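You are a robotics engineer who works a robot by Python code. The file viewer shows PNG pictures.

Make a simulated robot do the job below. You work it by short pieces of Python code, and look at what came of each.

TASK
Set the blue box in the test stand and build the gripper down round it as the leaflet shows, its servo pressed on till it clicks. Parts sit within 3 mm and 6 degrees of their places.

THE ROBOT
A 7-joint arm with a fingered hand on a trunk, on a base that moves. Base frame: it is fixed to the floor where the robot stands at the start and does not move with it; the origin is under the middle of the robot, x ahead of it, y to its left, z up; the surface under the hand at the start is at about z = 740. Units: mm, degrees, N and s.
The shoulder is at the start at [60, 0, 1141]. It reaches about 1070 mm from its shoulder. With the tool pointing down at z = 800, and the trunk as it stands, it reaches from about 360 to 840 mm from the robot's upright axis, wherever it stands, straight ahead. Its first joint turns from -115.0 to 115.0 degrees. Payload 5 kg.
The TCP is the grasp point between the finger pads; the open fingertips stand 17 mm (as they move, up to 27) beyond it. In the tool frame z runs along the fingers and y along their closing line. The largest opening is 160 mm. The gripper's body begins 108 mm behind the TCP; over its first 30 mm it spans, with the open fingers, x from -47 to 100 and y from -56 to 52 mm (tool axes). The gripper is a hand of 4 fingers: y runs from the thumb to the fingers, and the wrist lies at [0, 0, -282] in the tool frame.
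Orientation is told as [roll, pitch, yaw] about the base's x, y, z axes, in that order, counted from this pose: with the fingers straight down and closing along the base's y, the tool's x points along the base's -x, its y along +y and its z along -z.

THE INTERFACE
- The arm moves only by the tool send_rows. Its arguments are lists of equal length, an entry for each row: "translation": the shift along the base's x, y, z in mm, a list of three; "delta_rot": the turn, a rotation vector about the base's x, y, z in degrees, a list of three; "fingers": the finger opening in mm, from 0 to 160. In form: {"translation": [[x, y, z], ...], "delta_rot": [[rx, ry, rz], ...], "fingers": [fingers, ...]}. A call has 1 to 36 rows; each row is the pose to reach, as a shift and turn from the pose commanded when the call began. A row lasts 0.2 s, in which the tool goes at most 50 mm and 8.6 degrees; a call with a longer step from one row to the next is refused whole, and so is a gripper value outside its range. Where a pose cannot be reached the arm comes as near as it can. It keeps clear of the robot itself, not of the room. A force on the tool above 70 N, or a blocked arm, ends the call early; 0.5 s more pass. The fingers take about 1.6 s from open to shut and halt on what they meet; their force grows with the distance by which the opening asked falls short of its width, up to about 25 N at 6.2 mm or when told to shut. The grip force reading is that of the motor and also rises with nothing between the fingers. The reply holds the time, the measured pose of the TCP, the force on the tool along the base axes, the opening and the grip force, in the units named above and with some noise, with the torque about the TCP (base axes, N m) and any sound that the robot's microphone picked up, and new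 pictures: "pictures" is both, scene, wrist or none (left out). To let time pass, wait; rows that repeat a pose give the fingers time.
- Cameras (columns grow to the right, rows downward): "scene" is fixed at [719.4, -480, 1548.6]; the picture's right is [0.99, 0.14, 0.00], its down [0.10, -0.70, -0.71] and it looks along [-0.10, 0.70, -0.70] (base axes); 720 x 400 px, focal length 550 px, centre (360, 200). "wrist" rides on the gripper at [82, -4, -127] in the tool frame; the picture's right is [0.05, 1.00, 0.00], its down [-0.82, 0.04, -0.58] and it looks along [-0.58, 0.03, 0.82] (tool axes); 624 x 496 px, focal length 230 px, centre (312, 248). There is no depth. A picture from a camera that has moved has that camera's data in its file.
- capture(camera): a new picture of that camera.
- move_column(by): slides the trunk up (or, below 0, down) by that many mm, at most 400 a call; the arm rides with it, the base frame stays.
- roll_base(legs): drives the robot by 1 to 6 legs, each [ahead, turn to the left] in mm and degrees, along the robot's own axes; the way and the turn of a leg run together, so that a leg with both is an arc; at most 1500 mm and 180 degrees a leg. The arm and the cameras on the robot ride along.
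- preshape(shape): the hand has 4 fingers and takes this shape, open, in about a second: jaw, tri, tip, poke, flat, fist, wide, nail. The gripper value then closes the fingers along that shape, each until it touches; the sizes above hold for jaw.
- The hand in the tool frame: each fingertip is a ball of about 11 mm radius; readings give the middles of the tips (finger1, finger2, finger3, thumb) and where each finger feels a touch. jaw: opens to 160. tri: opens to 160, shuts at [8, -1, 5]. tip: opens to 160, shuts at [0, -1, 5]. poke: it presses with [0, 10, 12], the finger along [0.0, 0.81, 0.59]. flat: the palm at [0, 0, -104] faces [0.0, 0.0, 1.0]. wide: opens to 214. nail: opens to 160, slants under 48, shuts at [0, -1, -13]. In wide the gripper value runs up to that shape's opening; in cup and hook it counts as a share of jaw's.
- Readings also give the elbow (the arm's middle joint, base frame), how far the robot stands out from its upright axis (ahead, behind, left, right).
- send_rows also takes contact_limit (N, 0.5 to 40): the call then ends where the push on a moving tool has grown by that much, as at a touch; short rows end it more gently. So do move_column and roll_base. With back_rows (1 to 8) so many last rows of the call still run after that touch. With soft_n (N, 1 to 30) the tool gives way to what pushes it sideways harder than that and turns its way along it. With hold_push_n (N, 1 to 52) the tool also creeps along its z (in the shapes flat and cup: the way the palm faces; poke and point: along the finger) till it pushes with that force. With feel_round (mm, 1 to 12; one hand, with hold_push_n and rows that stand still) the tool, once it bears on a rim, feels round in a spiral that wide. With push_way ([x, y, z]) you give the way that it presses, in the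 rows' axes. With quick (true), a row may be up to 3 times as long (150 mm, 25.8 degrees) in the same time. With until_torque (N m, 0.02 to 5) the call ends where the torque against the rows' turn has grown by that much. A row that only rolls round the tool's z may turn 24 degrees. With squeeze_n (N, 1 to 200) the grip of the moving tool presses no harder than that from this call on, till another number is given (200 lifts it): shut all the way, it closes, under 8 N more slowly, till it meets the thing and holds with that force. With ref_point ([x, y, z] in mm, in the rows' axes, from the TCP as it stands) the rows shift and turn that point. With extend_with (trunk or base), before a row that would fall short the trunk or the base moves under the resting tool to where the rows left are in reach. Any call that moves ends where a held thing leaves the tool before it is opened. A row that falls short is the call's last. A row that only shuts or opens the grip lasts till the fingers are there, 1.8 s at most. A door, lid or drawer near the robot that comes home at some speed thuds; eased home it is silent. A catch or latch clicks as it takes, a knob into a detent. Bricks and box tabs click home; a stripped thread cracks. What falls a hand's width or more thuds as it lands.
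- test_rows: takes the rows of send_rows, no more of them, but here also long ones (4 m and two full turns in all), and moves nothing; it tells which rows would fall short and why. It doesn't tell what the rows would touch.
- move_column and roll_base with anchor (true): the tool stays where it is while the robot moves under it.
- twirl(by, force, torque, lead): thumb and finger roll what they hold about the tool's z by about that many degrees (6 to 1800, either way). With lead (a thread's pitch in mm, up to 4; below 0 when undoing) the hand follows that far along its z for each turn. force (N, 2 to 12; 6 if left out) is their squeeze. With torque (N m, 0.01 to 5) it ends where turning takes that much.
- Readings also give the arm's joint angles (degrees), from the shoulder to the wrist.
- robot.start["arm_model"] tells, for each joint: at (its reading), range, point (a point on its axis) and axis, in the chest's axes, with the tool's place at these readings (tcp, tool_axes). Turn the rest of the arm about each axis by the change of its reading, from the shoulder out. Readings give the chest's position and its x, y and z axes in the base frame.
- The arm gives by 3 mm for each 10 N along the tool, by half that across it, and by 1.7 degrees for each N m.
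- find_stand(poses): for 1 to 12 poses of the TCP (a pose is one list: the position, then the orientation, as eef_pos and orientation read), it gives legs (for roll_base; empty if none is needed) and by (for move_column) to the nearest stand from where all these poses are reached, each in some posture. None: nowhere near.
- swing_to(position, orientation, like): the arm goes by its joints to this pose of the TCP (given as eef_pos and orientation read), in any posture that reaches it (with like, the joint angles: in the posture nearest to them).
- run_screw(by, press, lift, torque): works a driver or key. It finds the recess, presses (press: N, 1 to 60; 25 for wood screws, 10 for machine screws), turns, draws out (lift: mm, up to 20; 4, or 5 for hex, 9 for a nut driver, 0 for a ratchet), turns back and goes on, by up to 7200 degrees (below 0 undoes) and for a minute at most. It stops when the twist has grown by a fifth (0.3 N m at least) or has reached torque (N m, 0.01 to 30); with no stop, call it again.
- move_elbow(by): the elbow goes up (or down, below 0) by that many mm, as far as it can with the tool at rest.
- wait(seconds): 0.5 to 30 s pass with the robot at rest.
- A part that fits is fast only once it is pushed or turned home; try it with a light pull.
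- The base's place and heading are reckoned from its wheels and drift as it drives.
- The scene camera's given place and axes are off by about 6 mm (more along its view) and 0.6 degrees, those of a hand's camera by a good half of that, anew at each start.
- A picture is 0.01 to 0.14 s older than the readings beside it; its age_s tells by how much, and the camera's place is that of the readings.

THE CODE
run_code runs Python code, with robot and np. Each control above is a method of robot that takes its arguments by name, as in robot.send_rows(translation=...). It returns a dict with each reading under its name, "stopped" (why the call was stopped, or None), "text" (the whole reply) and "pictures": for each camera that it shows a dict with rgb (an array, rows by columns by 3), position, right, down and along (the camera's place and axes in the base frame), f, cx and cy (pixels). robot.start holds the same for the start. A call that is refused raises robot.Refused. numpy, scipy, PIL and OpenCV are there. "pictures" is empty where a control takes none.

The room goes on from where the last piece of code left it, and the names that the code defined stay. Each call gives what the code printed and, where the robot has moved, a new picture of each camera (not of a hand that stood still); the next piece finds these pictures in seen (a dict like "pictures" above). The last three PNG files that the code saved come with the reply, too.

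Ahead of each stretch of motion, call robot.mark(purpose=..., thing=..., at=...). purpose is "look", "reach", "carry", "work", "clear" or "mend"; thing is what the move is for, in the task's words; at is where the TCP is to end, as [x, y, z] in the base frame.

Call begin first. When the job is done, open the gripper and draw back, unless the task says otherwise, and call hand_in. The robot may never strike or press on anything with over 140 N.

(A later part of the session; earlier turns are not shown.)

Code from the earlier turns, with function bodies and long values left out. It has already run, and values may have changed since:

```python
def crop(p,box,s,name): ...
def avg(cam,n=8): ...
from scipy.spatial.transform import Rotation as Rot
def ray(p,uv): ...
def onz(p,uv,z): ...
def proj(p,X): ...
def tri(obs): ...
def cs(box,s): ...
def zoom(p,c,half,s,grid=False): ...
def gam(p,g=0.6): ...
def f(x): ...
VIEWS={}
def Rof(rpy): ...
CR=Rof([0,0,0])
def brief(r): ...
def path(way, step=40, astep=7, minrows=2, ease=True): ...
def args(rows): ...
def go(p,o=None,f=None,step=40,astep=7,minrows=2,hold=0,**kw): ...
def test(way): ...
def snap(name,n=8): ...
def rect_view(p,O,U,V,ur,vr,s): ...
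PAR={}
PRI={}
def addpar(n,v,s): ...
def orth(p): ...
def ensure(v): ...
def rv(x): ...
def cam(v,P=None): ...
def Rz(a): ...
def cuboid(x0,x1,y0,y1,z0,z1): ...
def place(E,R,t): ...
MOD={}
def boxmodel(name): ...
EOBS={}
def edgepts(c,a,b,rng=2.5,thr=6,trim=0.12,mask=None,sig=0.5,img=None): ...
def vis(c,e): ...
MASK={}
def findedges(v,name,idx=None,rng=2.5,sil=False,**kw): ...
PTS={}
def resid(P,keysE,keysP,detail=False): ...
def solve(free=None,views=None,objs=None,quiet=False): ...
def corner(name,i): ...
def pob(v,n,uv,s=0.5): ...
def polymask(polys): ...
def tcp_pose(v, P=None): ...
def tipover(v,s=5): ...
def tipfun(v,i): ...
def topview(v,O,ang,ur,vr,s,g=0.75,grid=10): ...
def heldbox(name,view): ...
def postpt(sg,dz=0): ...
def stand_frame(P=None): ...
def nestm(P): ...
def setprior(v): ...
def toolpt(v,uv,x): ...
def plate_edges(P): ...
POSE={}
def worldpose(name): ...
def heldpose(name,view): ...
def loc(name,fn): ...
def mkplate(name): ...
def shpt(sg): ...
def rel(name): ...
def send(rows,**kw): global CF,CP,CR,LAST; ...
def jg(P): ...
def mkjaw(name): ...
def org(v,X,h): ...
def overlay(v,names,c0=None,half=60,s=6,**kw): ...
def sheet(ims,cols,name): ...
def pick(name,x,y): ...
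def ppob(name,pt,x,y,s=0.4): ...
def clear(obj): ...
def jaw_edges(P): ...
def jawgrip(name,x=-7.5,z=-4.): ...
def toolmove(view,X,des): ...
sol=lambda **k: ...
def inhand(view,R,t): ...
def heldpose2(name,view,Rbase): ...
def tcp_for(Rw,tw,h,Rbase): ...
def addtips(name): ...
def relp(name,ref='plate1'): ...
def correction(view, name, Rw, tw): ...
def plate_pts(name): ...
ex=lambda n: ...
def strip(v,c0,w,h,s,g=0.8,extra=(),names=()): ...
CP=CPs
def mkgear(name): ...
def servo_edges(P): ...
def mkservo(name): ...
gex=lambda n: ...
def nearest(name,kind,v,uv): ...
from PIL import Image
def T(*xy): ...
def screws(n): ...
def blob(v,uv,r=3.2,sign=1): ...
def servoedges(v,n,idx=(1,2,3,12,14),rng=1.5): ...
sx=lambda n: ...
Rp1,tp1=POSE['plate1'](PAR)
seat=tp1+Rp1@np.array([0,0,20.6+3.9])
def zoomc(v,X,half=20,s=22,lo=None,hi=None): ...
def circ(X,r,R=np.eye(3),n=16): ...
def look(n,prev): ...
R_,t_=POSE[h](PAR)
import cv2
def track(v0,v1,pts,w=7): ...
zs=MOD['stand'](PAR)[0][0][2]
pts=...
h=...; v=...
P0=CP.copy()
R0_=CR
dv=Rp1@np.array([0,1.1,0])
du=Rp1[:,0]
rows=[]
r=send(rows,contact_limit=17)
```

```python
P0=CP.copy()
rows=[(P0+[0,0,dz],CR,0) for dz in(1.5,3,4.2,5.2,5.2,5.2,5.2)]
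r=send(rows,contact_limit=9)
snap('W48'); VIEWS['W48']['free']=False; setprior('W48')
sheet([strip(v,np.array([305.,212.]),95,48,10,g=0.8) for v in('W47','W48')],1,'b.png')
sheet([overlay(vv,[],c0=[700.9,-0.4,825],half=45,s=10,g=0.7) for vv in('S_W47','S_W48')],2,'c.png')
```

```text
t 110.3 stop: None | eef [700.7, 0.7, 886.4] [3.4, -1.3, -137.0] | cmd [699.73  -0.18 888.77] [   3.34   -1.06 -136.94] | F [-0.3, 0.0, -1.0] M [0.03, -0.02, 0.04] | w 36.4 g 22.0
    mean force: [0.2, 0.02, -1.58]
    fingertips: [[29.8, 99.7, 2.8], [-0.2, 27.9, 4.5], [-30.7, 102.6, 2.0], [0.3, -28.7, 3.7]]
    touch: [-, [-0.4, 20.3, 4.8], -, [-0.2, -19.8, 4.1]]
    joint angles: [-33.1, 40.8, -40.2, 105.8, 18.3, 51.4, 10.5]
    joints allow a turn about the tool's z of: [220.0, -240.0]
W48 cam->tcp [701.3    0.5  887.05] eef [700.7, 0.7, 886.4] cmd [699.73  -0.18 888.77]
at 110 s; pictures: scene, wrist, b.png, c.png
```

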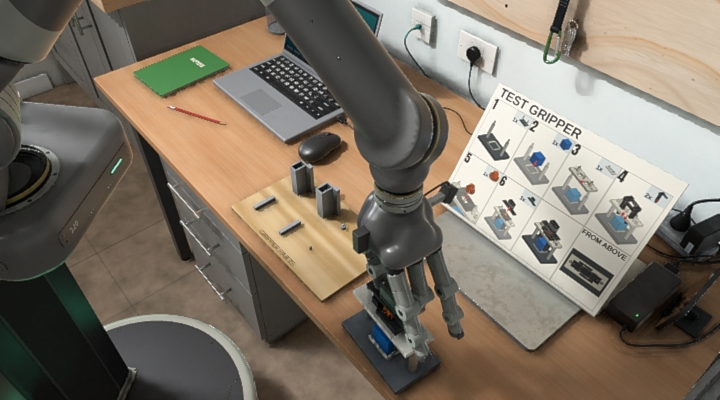

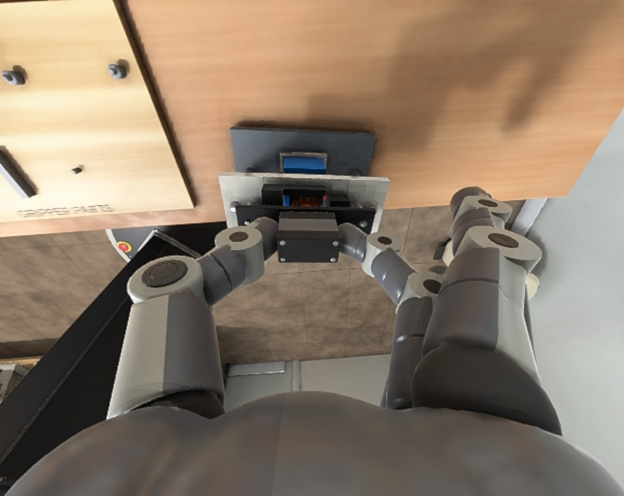

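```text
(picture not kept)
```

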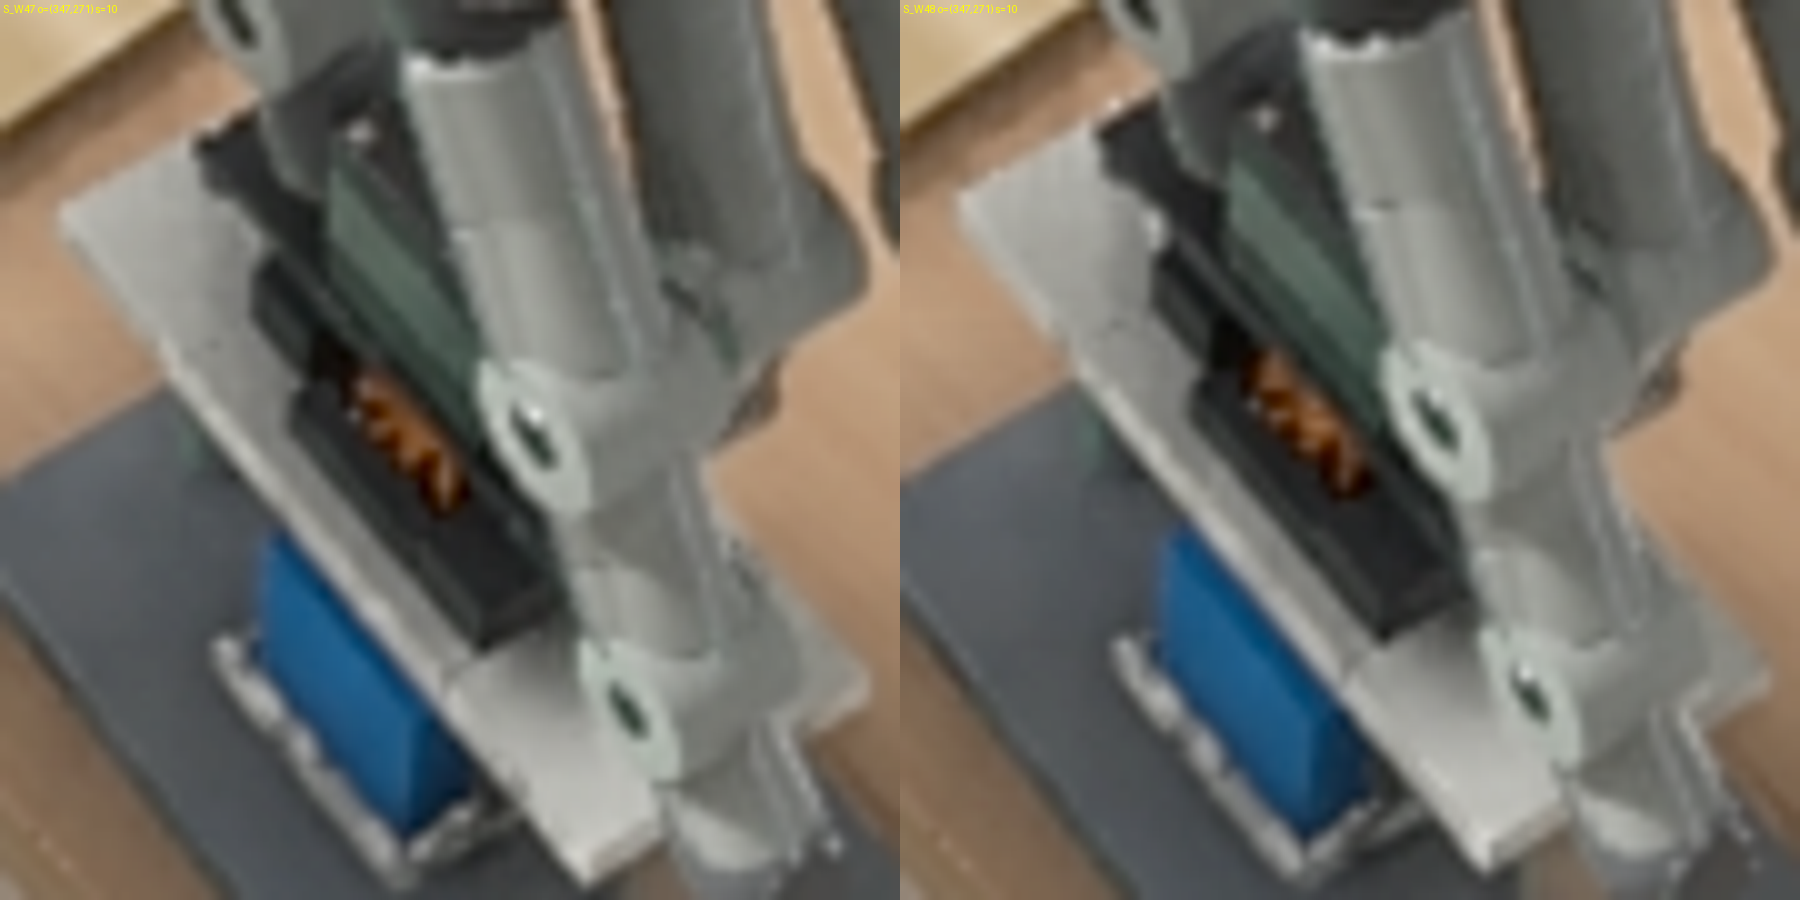

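```python
P0=CP.copy()
rows=[(P0+[0,0,-dz],CR,0) for dz in(1.5,3,4.2,5.2,6.2,7.2,8.0)]
r=send(rows,contact_limit=4)
print(r['eef_pos'],r['contact_force'])
if r['eef_pos'][2]<885.3:
    robot.mark(purpose='clear',thing='servo',at=[690,30,1010])
    P0=CP.copy()
    send([(P0,CR,44),(P0,CR,56),(P0+[0,0,6],CR,60)])
    snap('W49'); setprior('W49')
    sheet([strip(v,np.array([305.,212.]),95,48,10,g=0.8) for v in('W48','W49')],1,'b.png')
```

```text
t 112.0 stop: stopped in row 6: the force on the tool changed by as much as was asked; the commanded pose now lies on the row's line, as far along as the tool got | eef [701.4, 1.1, 883.9] [3.4, -1.3, -137.0] | cmd [699.73  -0.18 883.9 ] [   3.34   -1.06 -136.94] | F [0.1, 0.1, 1.9] M [0.02, 0.02, -0.02] | w 36.4 g 22.4
    fingertips: [[29.8, 99.7, 2.8], [-0.2, 27.9, 4.5], [-30.7, 102.6, 2.0], [0.3, -28.7, 3.7]]
    touch: [-, [0.4, 20.5, 4.8], -, [0.2, -19.4, 4.5]]
    joint angles: [-32.9, 41.1, -39.9, 105.7, 18.6, 51.0, 10.4]
    joints allow a turn about the tool's z of: [220.0, -240.0]
    stopped in row 6: the force on the tool changed by as much as was asked; the commanded pose now lies on the row's line, as far along as the tool got
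[701.4, 1.1, 883.9] [0.1, 0.1, 1.9]
t 114.2 stop: None | eef [701.2, 0.6, 889.8] [3.4, -1.3, -137.0] | cmd [699.73  -0.18 889.9 ] [   3.34   -1.06 -136.94] | F [0.1, -0.5, 0.1] M [0.02, 0.04, 0.02] | w 60.1 g 0.0
    fingertips: [[29.9, 125.5, -15.5], [0.1, 40.5, 5.2], [-30.2, 123.8, -14.6], [0.6, -42.1, 4.4]]
    joint angles: [-33.2, 40.4, -40.3, 105.8, 18.0, 51.5, 10.6]
    joints allow a turn about the tool's z of: [220.0, -240.0]
W49 cam->tcp [700.7    0.   888.85] eef [701.2, 0.6, 889.8] cmd [699.73  -0.18 889.9 ]
at 114 s; pictures: scene, wrist, b.png
```

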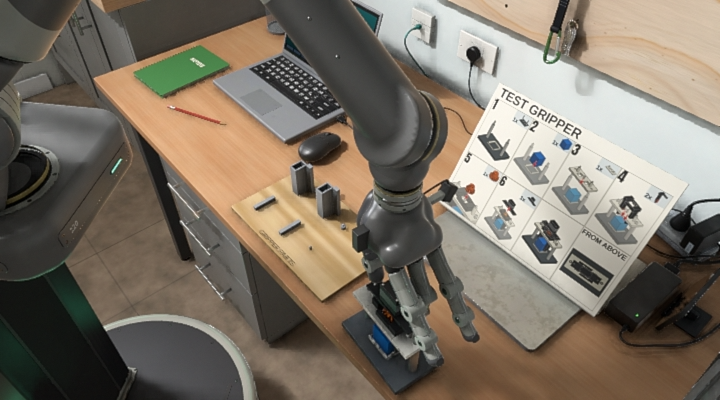

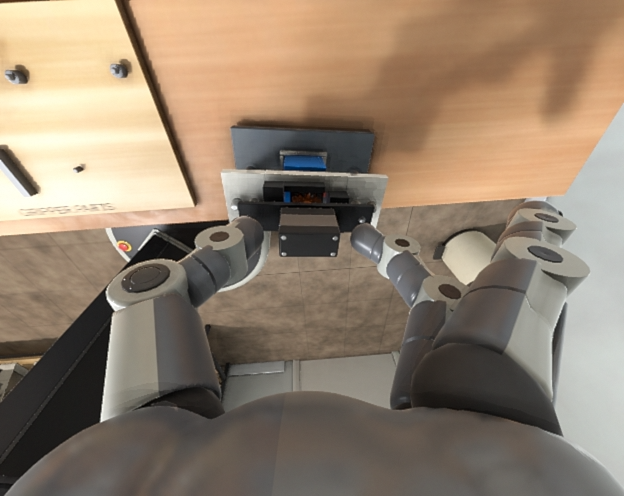

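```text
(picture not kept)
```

```python
P0=CP.copy()
rows=path([(P0+[0,0,50],None,66),((690,30,1010),None,80)],step=35)
send(rows); snap('W50'); setprior('W50')
addpar('s1',[seat[0],seat[1],seat[2]+1.5,-47.25],[2,2,4,2]); worldpose('s1'); mkservo('s1'); screws('s1')
C=np.array([700.9,-0.4,835])
sheet([overlay('S_W50',[],c0=C,half=62,s=7,g=0.7),overlay('S_W50',['s1','plate1'],c0=C,half=62,s=7,g=0.7,extra=sx('s1'))],2,'a.png')
sheet([overlay('W50',[],c0=C,half=62,s=7,g=0.7),overlay('W50',['s1','plate1'],c0=C,half=62,s=7,g=0.7,extra=sx('s1'))],2,'b.png')
```

```text
t 115.8 stop: None | eef [691.9, 31.3, 1008.6] [3.5, -1.3, -136.9] | cmd [ 690.   30. 1010.] [   3.34   -1.06 -136.94] | F [-0.1, 0.5, 0.3] M [0.0, 0.03, 0.04] | w 78.6 g 0.0
    fingertips: [[29.9, 125.5, -15.5], [-0.4, 49.8, 6.0], [-30.0, 123.0, -13.2], [-0.4, -51.5, 4.0]]
    joint angles: [-42.3, 29.1, -47.1, 103.2, 3.2, 66.0, 16.4]
    joints allow a turn about the tool's z of: [240.0, -210.0]
W50 cam->tcp [ 691.47   31.75 1009.27] eef [691.9, 31.3, 1008.6] cmd [ 690.   30. 1010.]
at 116 s; pictures: scene, wrist, a.png, b.png
```

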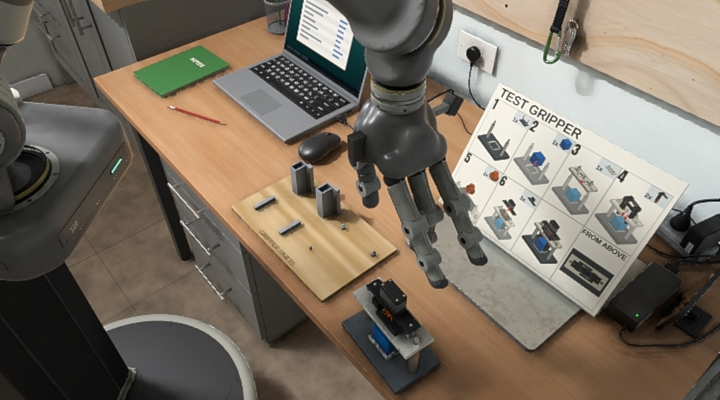

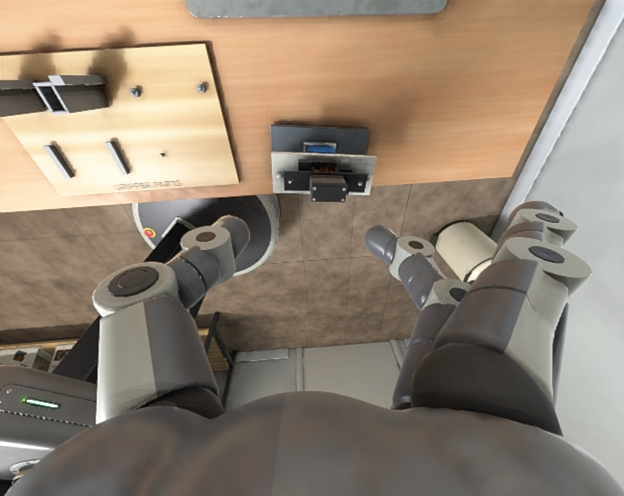

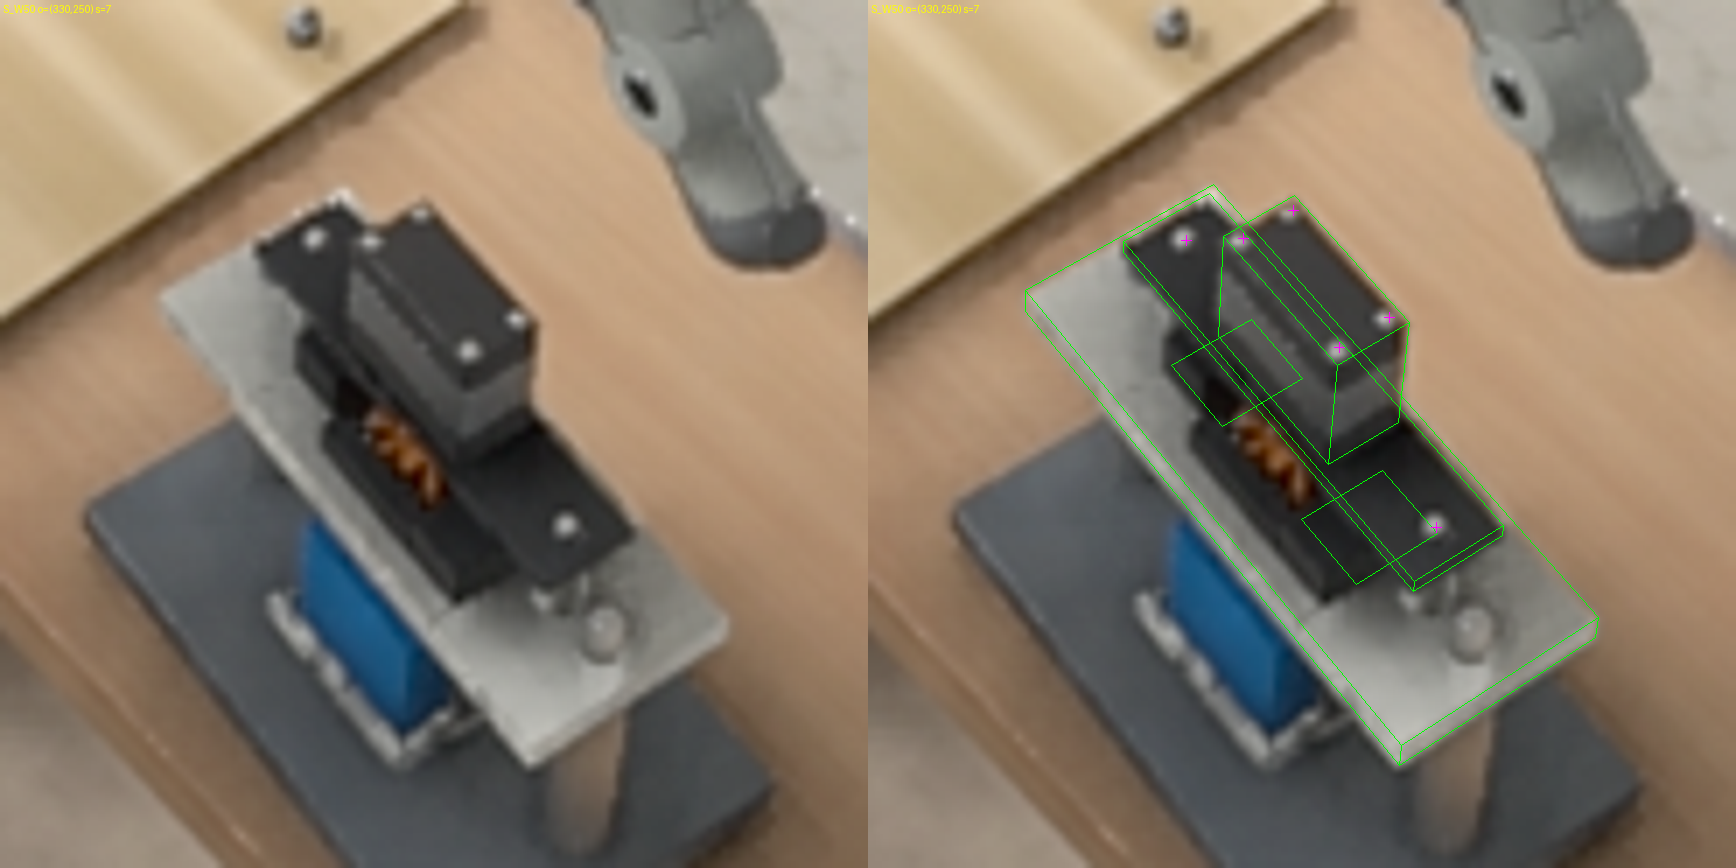

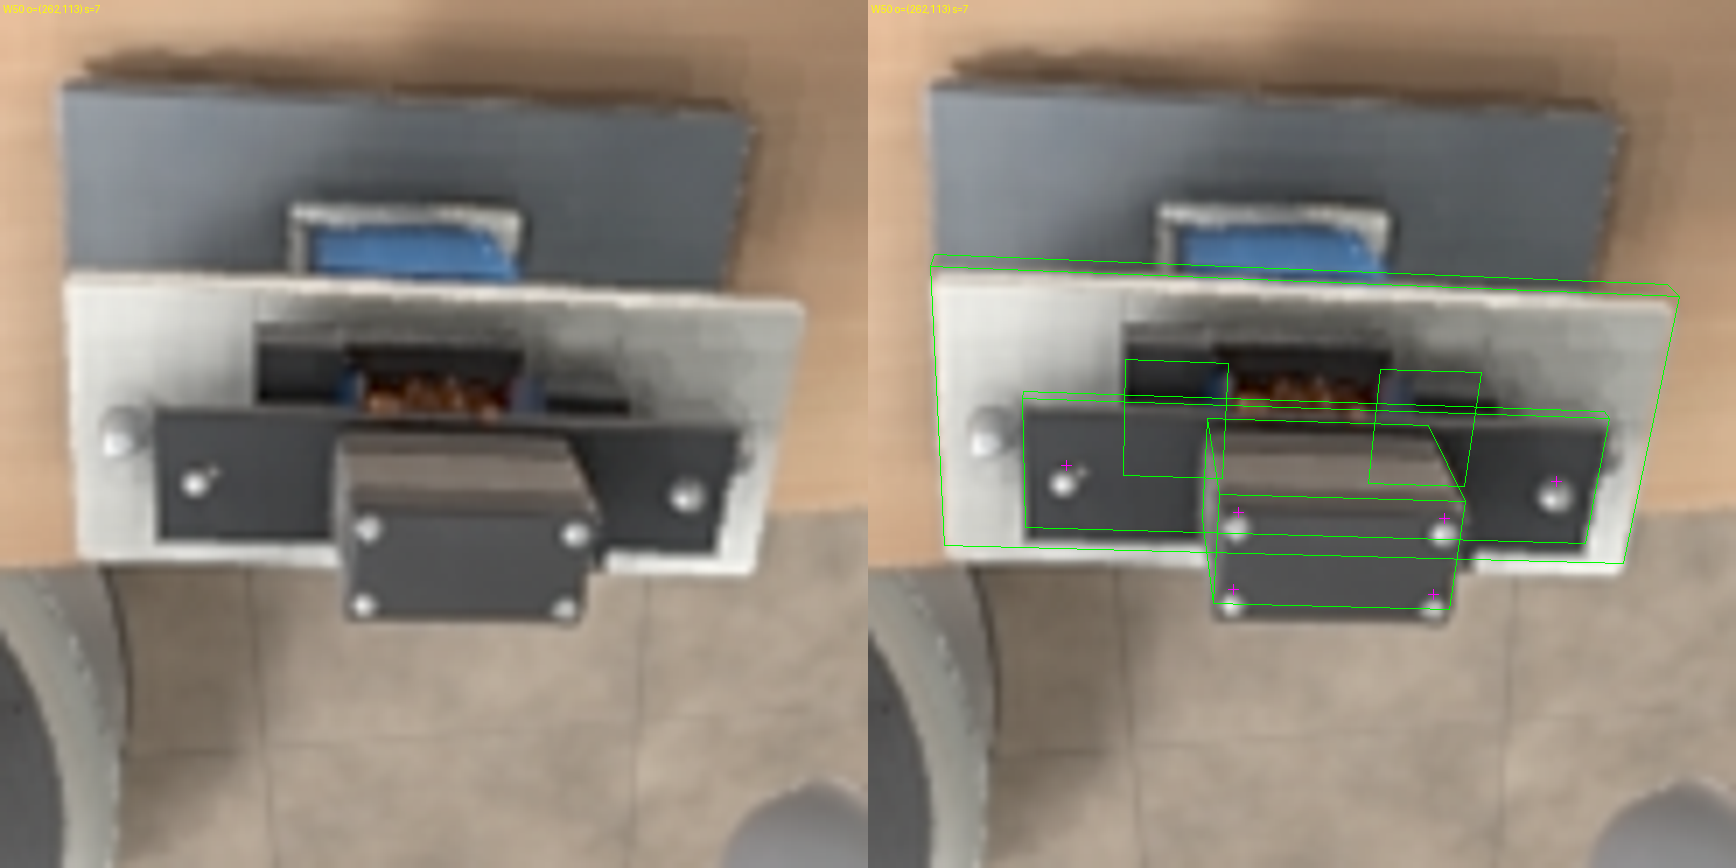

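```python
n='pl50'; addpar(n,[0,-.7,0,0,0,0],[1.5,1.5,1.5,2,.7,1])
def pose50(P):
    R=Rp1@rv(P['pl50'][3:]); piv=np.array([0,0,-8.]); return R, tp1+Rp1@(P['pl50'][:3]+piv)-R@piv
POSE[n]=pose50
MOD[n]=(lambda P: [tuple([pose50(P)[0]@Rp1.T@(q-tp1)+pose50(P)[1] for q in e[:2]])+tuple(e[2:]) for e in MOD['plate1'](P)])
for i in range(4): PTS[f'pl50.{i}']=corner('pl50',i)
addpar('s2',[0,0,26,0,0,0],[2,2,4,2,2,2])
POSE['s2']=lambda P:(pose50(P)[0]@rv(P['s2'][3:]), pose50(P)[1]+pose50(P)[0]@P['s2'][:3]); mkservo('s2'); screws('s2')
for k,xy in dict(sa=(367,529),sb=(576,534),sc=(363,605),sd=(565,609)).items(): ppob('b.png','s2.'+k,*xy,0.3)
for k,xy in dict(sa=(420,214),sb=(517,319),sc=(370,241),sd=(469,350)).items(): ppob('a.png','s2.'+k,*xy,0.3)
for i,xy in {3:(63,283),2:(806,311),0:(80,559),1:(753,575)}.items(): ppob('b.png',f'pl50.{i}',*xy,0.6)
for i,xy in {0:(154,410),1:(741,428)}.items(): ppob('b.png','s2.%d'%(3-i),*xy,0.6)
ppob('b.png','s2.0',159,541,0.5); ppob('b.png','s2.1',716,554,0.5)
ppob('b.png','posts.1',117,443,0.5)
PRI['v_W50']=(PRI['v_W50'][0],np.array([1,1,1,.2,.2,.2]))
solve(['v_W50','pl50','s2'],views=['W50','S_W50'],objs=['pl50','s2','posts'],quiet=True)
MASK['W50']=None; findedges('W50','pl50',idx=[1,3,6],rng=1.5); findedges('W50','s2',idx=[1,3,12],rng=1.5); findedges('S_W50','pl50',idx=[4,5],rng=1.2); findedges('S_W50','s2',idx=[5],rng=1.2)
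solve(['v_W50','pl50','s2'],views=['W50','S_W50'],objs=['pl50','s2','posts'])
print('box',PAR['box1'],'stand',PAR['stand'][:4])
a=VIEWS['S0']['rgb'] if 'rgb' in VIEWS['S0'] else None
a=robot.start['pictures']['scene']['rgb']; b=VIEWS['W50']['S']['rgb']
Image.fromarray(np.vstack([a,b]).astype(np.uint8)).resize((1440,1600),Image.LANCZOS).save('a.png')
sheet([overlay('S_W50',['s2','pl50','box1','j1','j2'],c0=C,half=62,s=7,g=0.7,extra=sx('s2')),overlay('W50',['s2','pl50','box1'],c0=C,half=62,s=7,g=0.7,extra=sx('s2'))],2,'c.png')
```

```text
v_W50 [ 0.03 -1.17  0.48  0.06 -0.16  0.  ] +- [0.68 0.7  0.65 0.14 0.14 0.17]
pl50 [ 0.47 -0.95  0.16 -0.01 -0.09  0.08] +- [0.32 0.33 0.67 1.01 0.45 0.23]
s2 [ 0.25  0.22 26.24  0.86 -0.28  0.32] +- [0.3  0.61 0.48 1.09 0.47 0.34]
cost 27.982396352034385 bad: []
box [701.23  -1.12 792.33 -47.14  40.69  41.2   40.34] stand [701.1   -1.03 751.38 -47.27]
at 116 s; pictures: a.png, c.png
```

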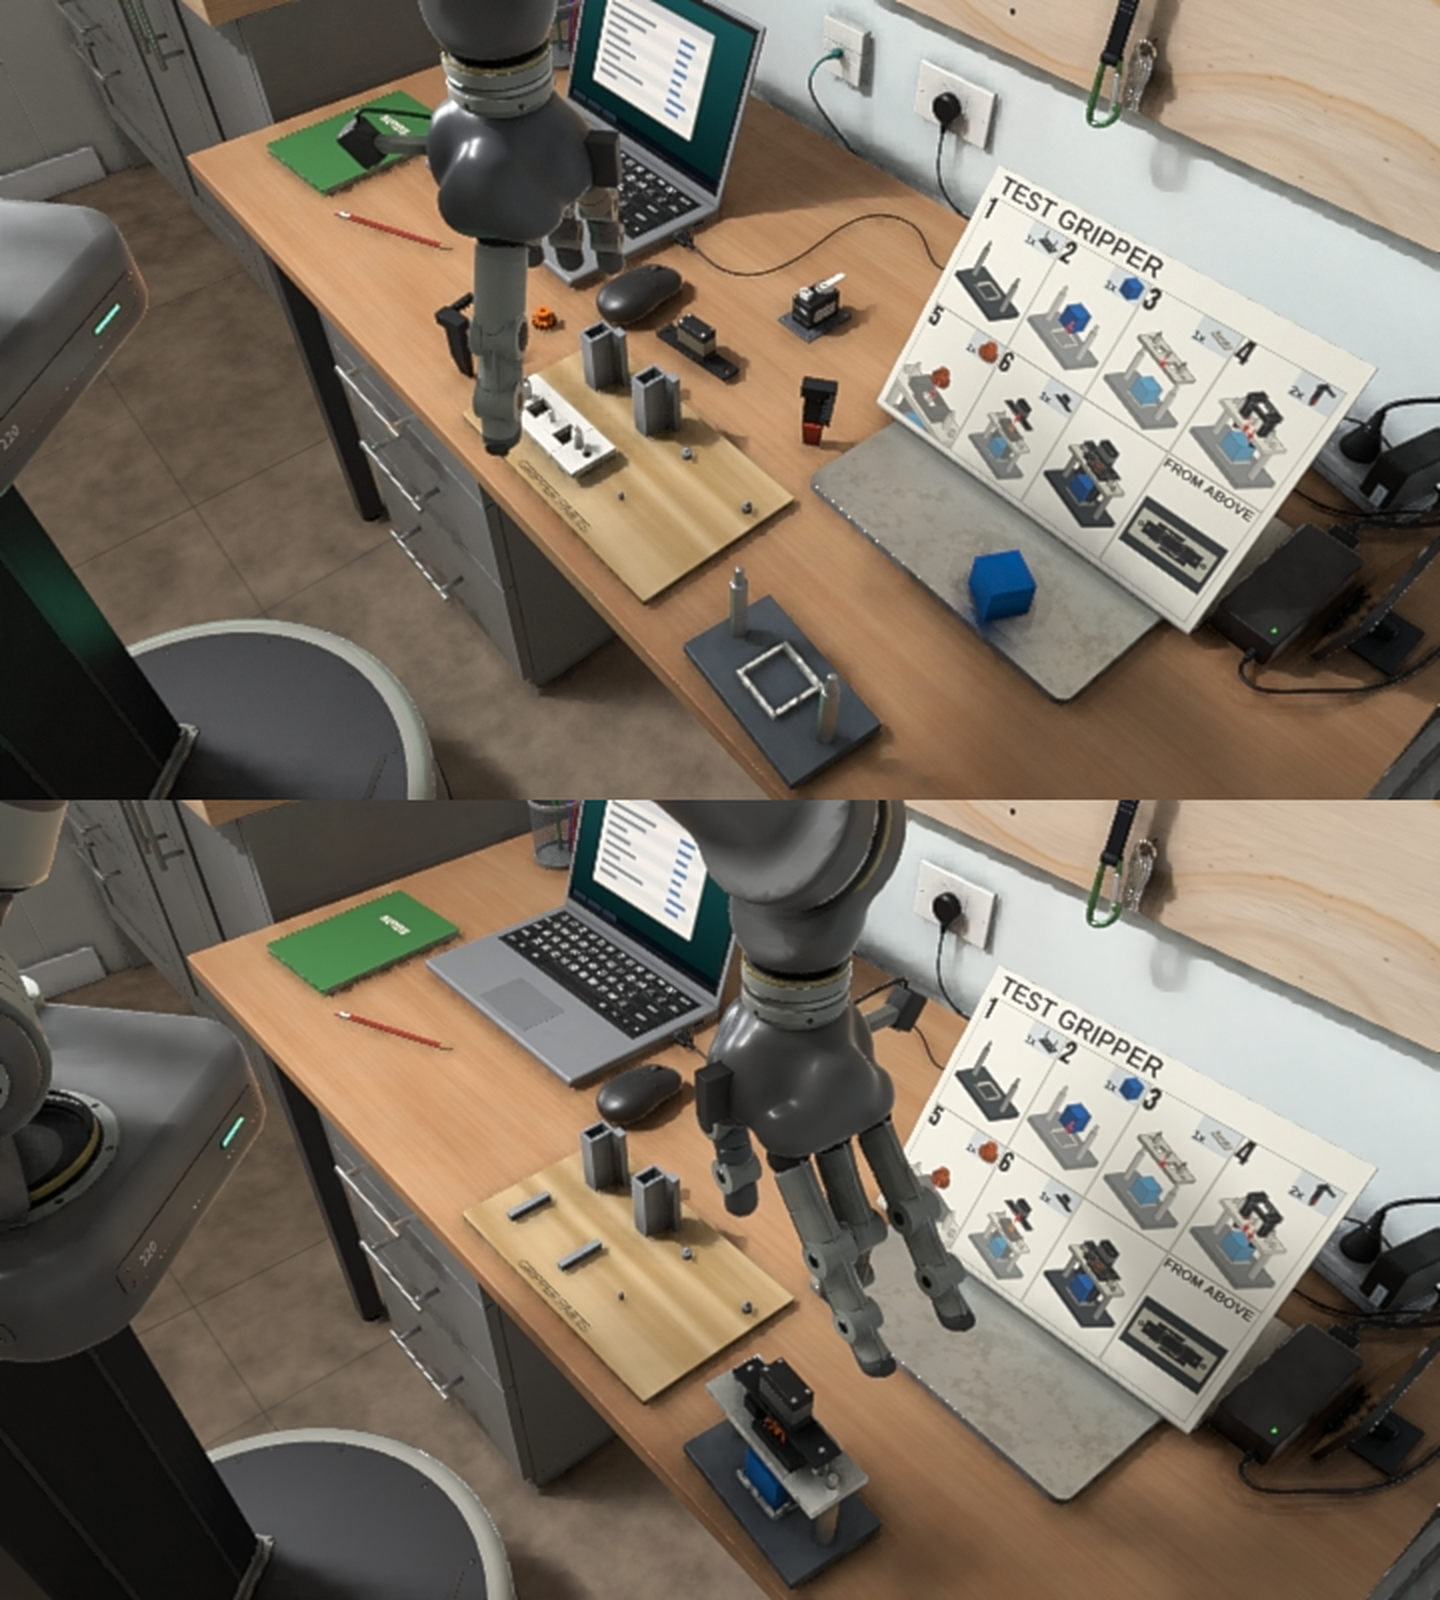

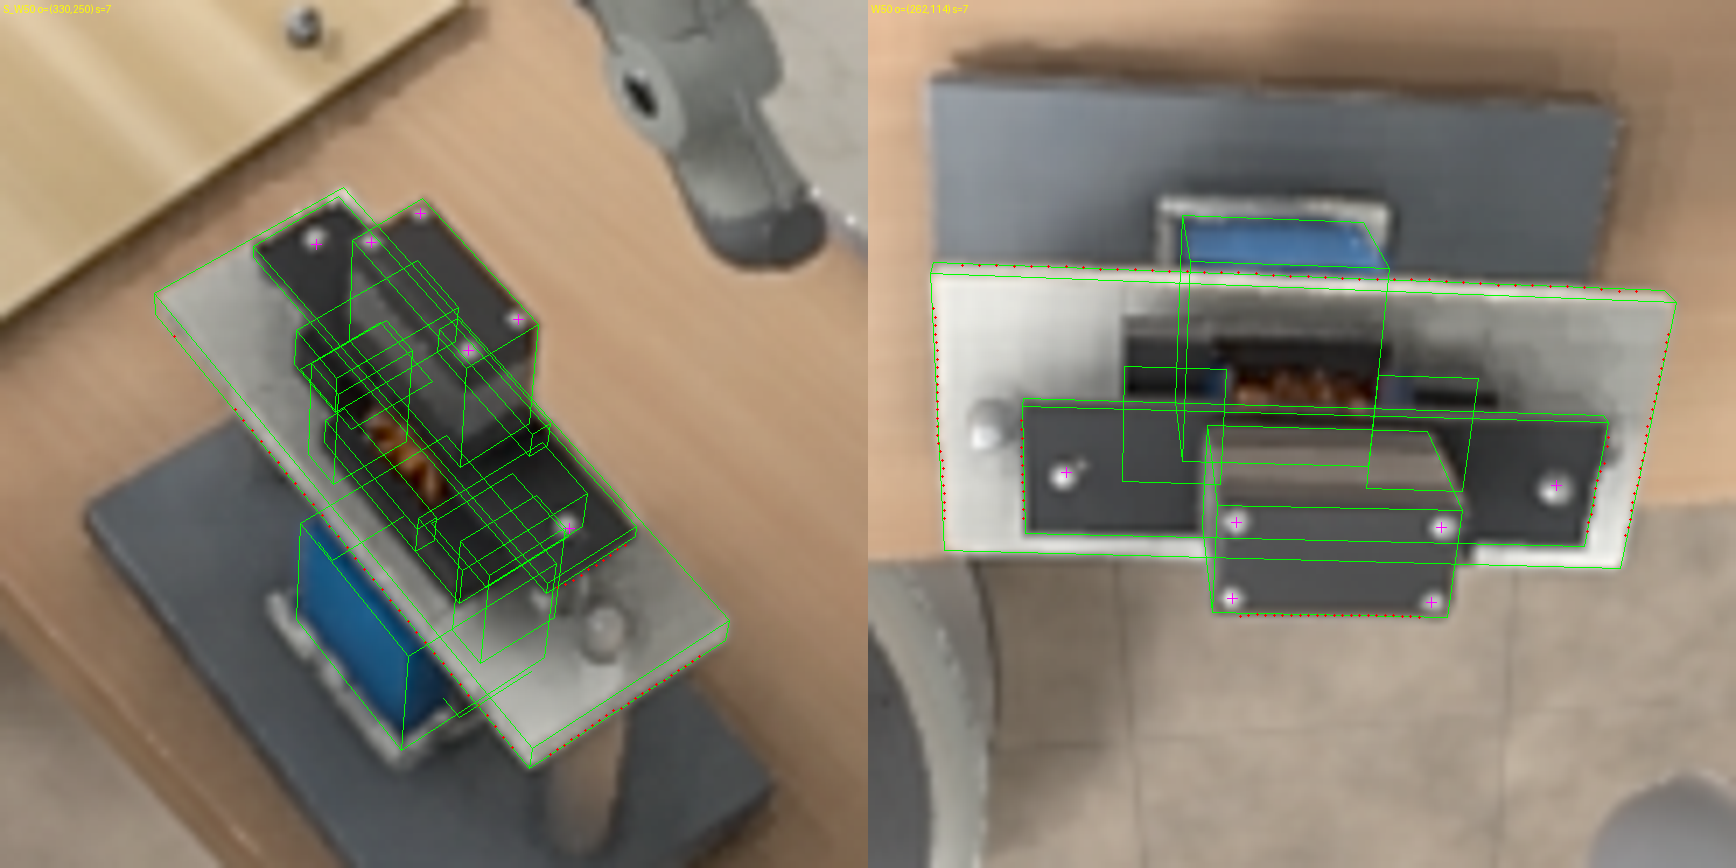

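Request:
hand_in()

```text
Handed in.
```

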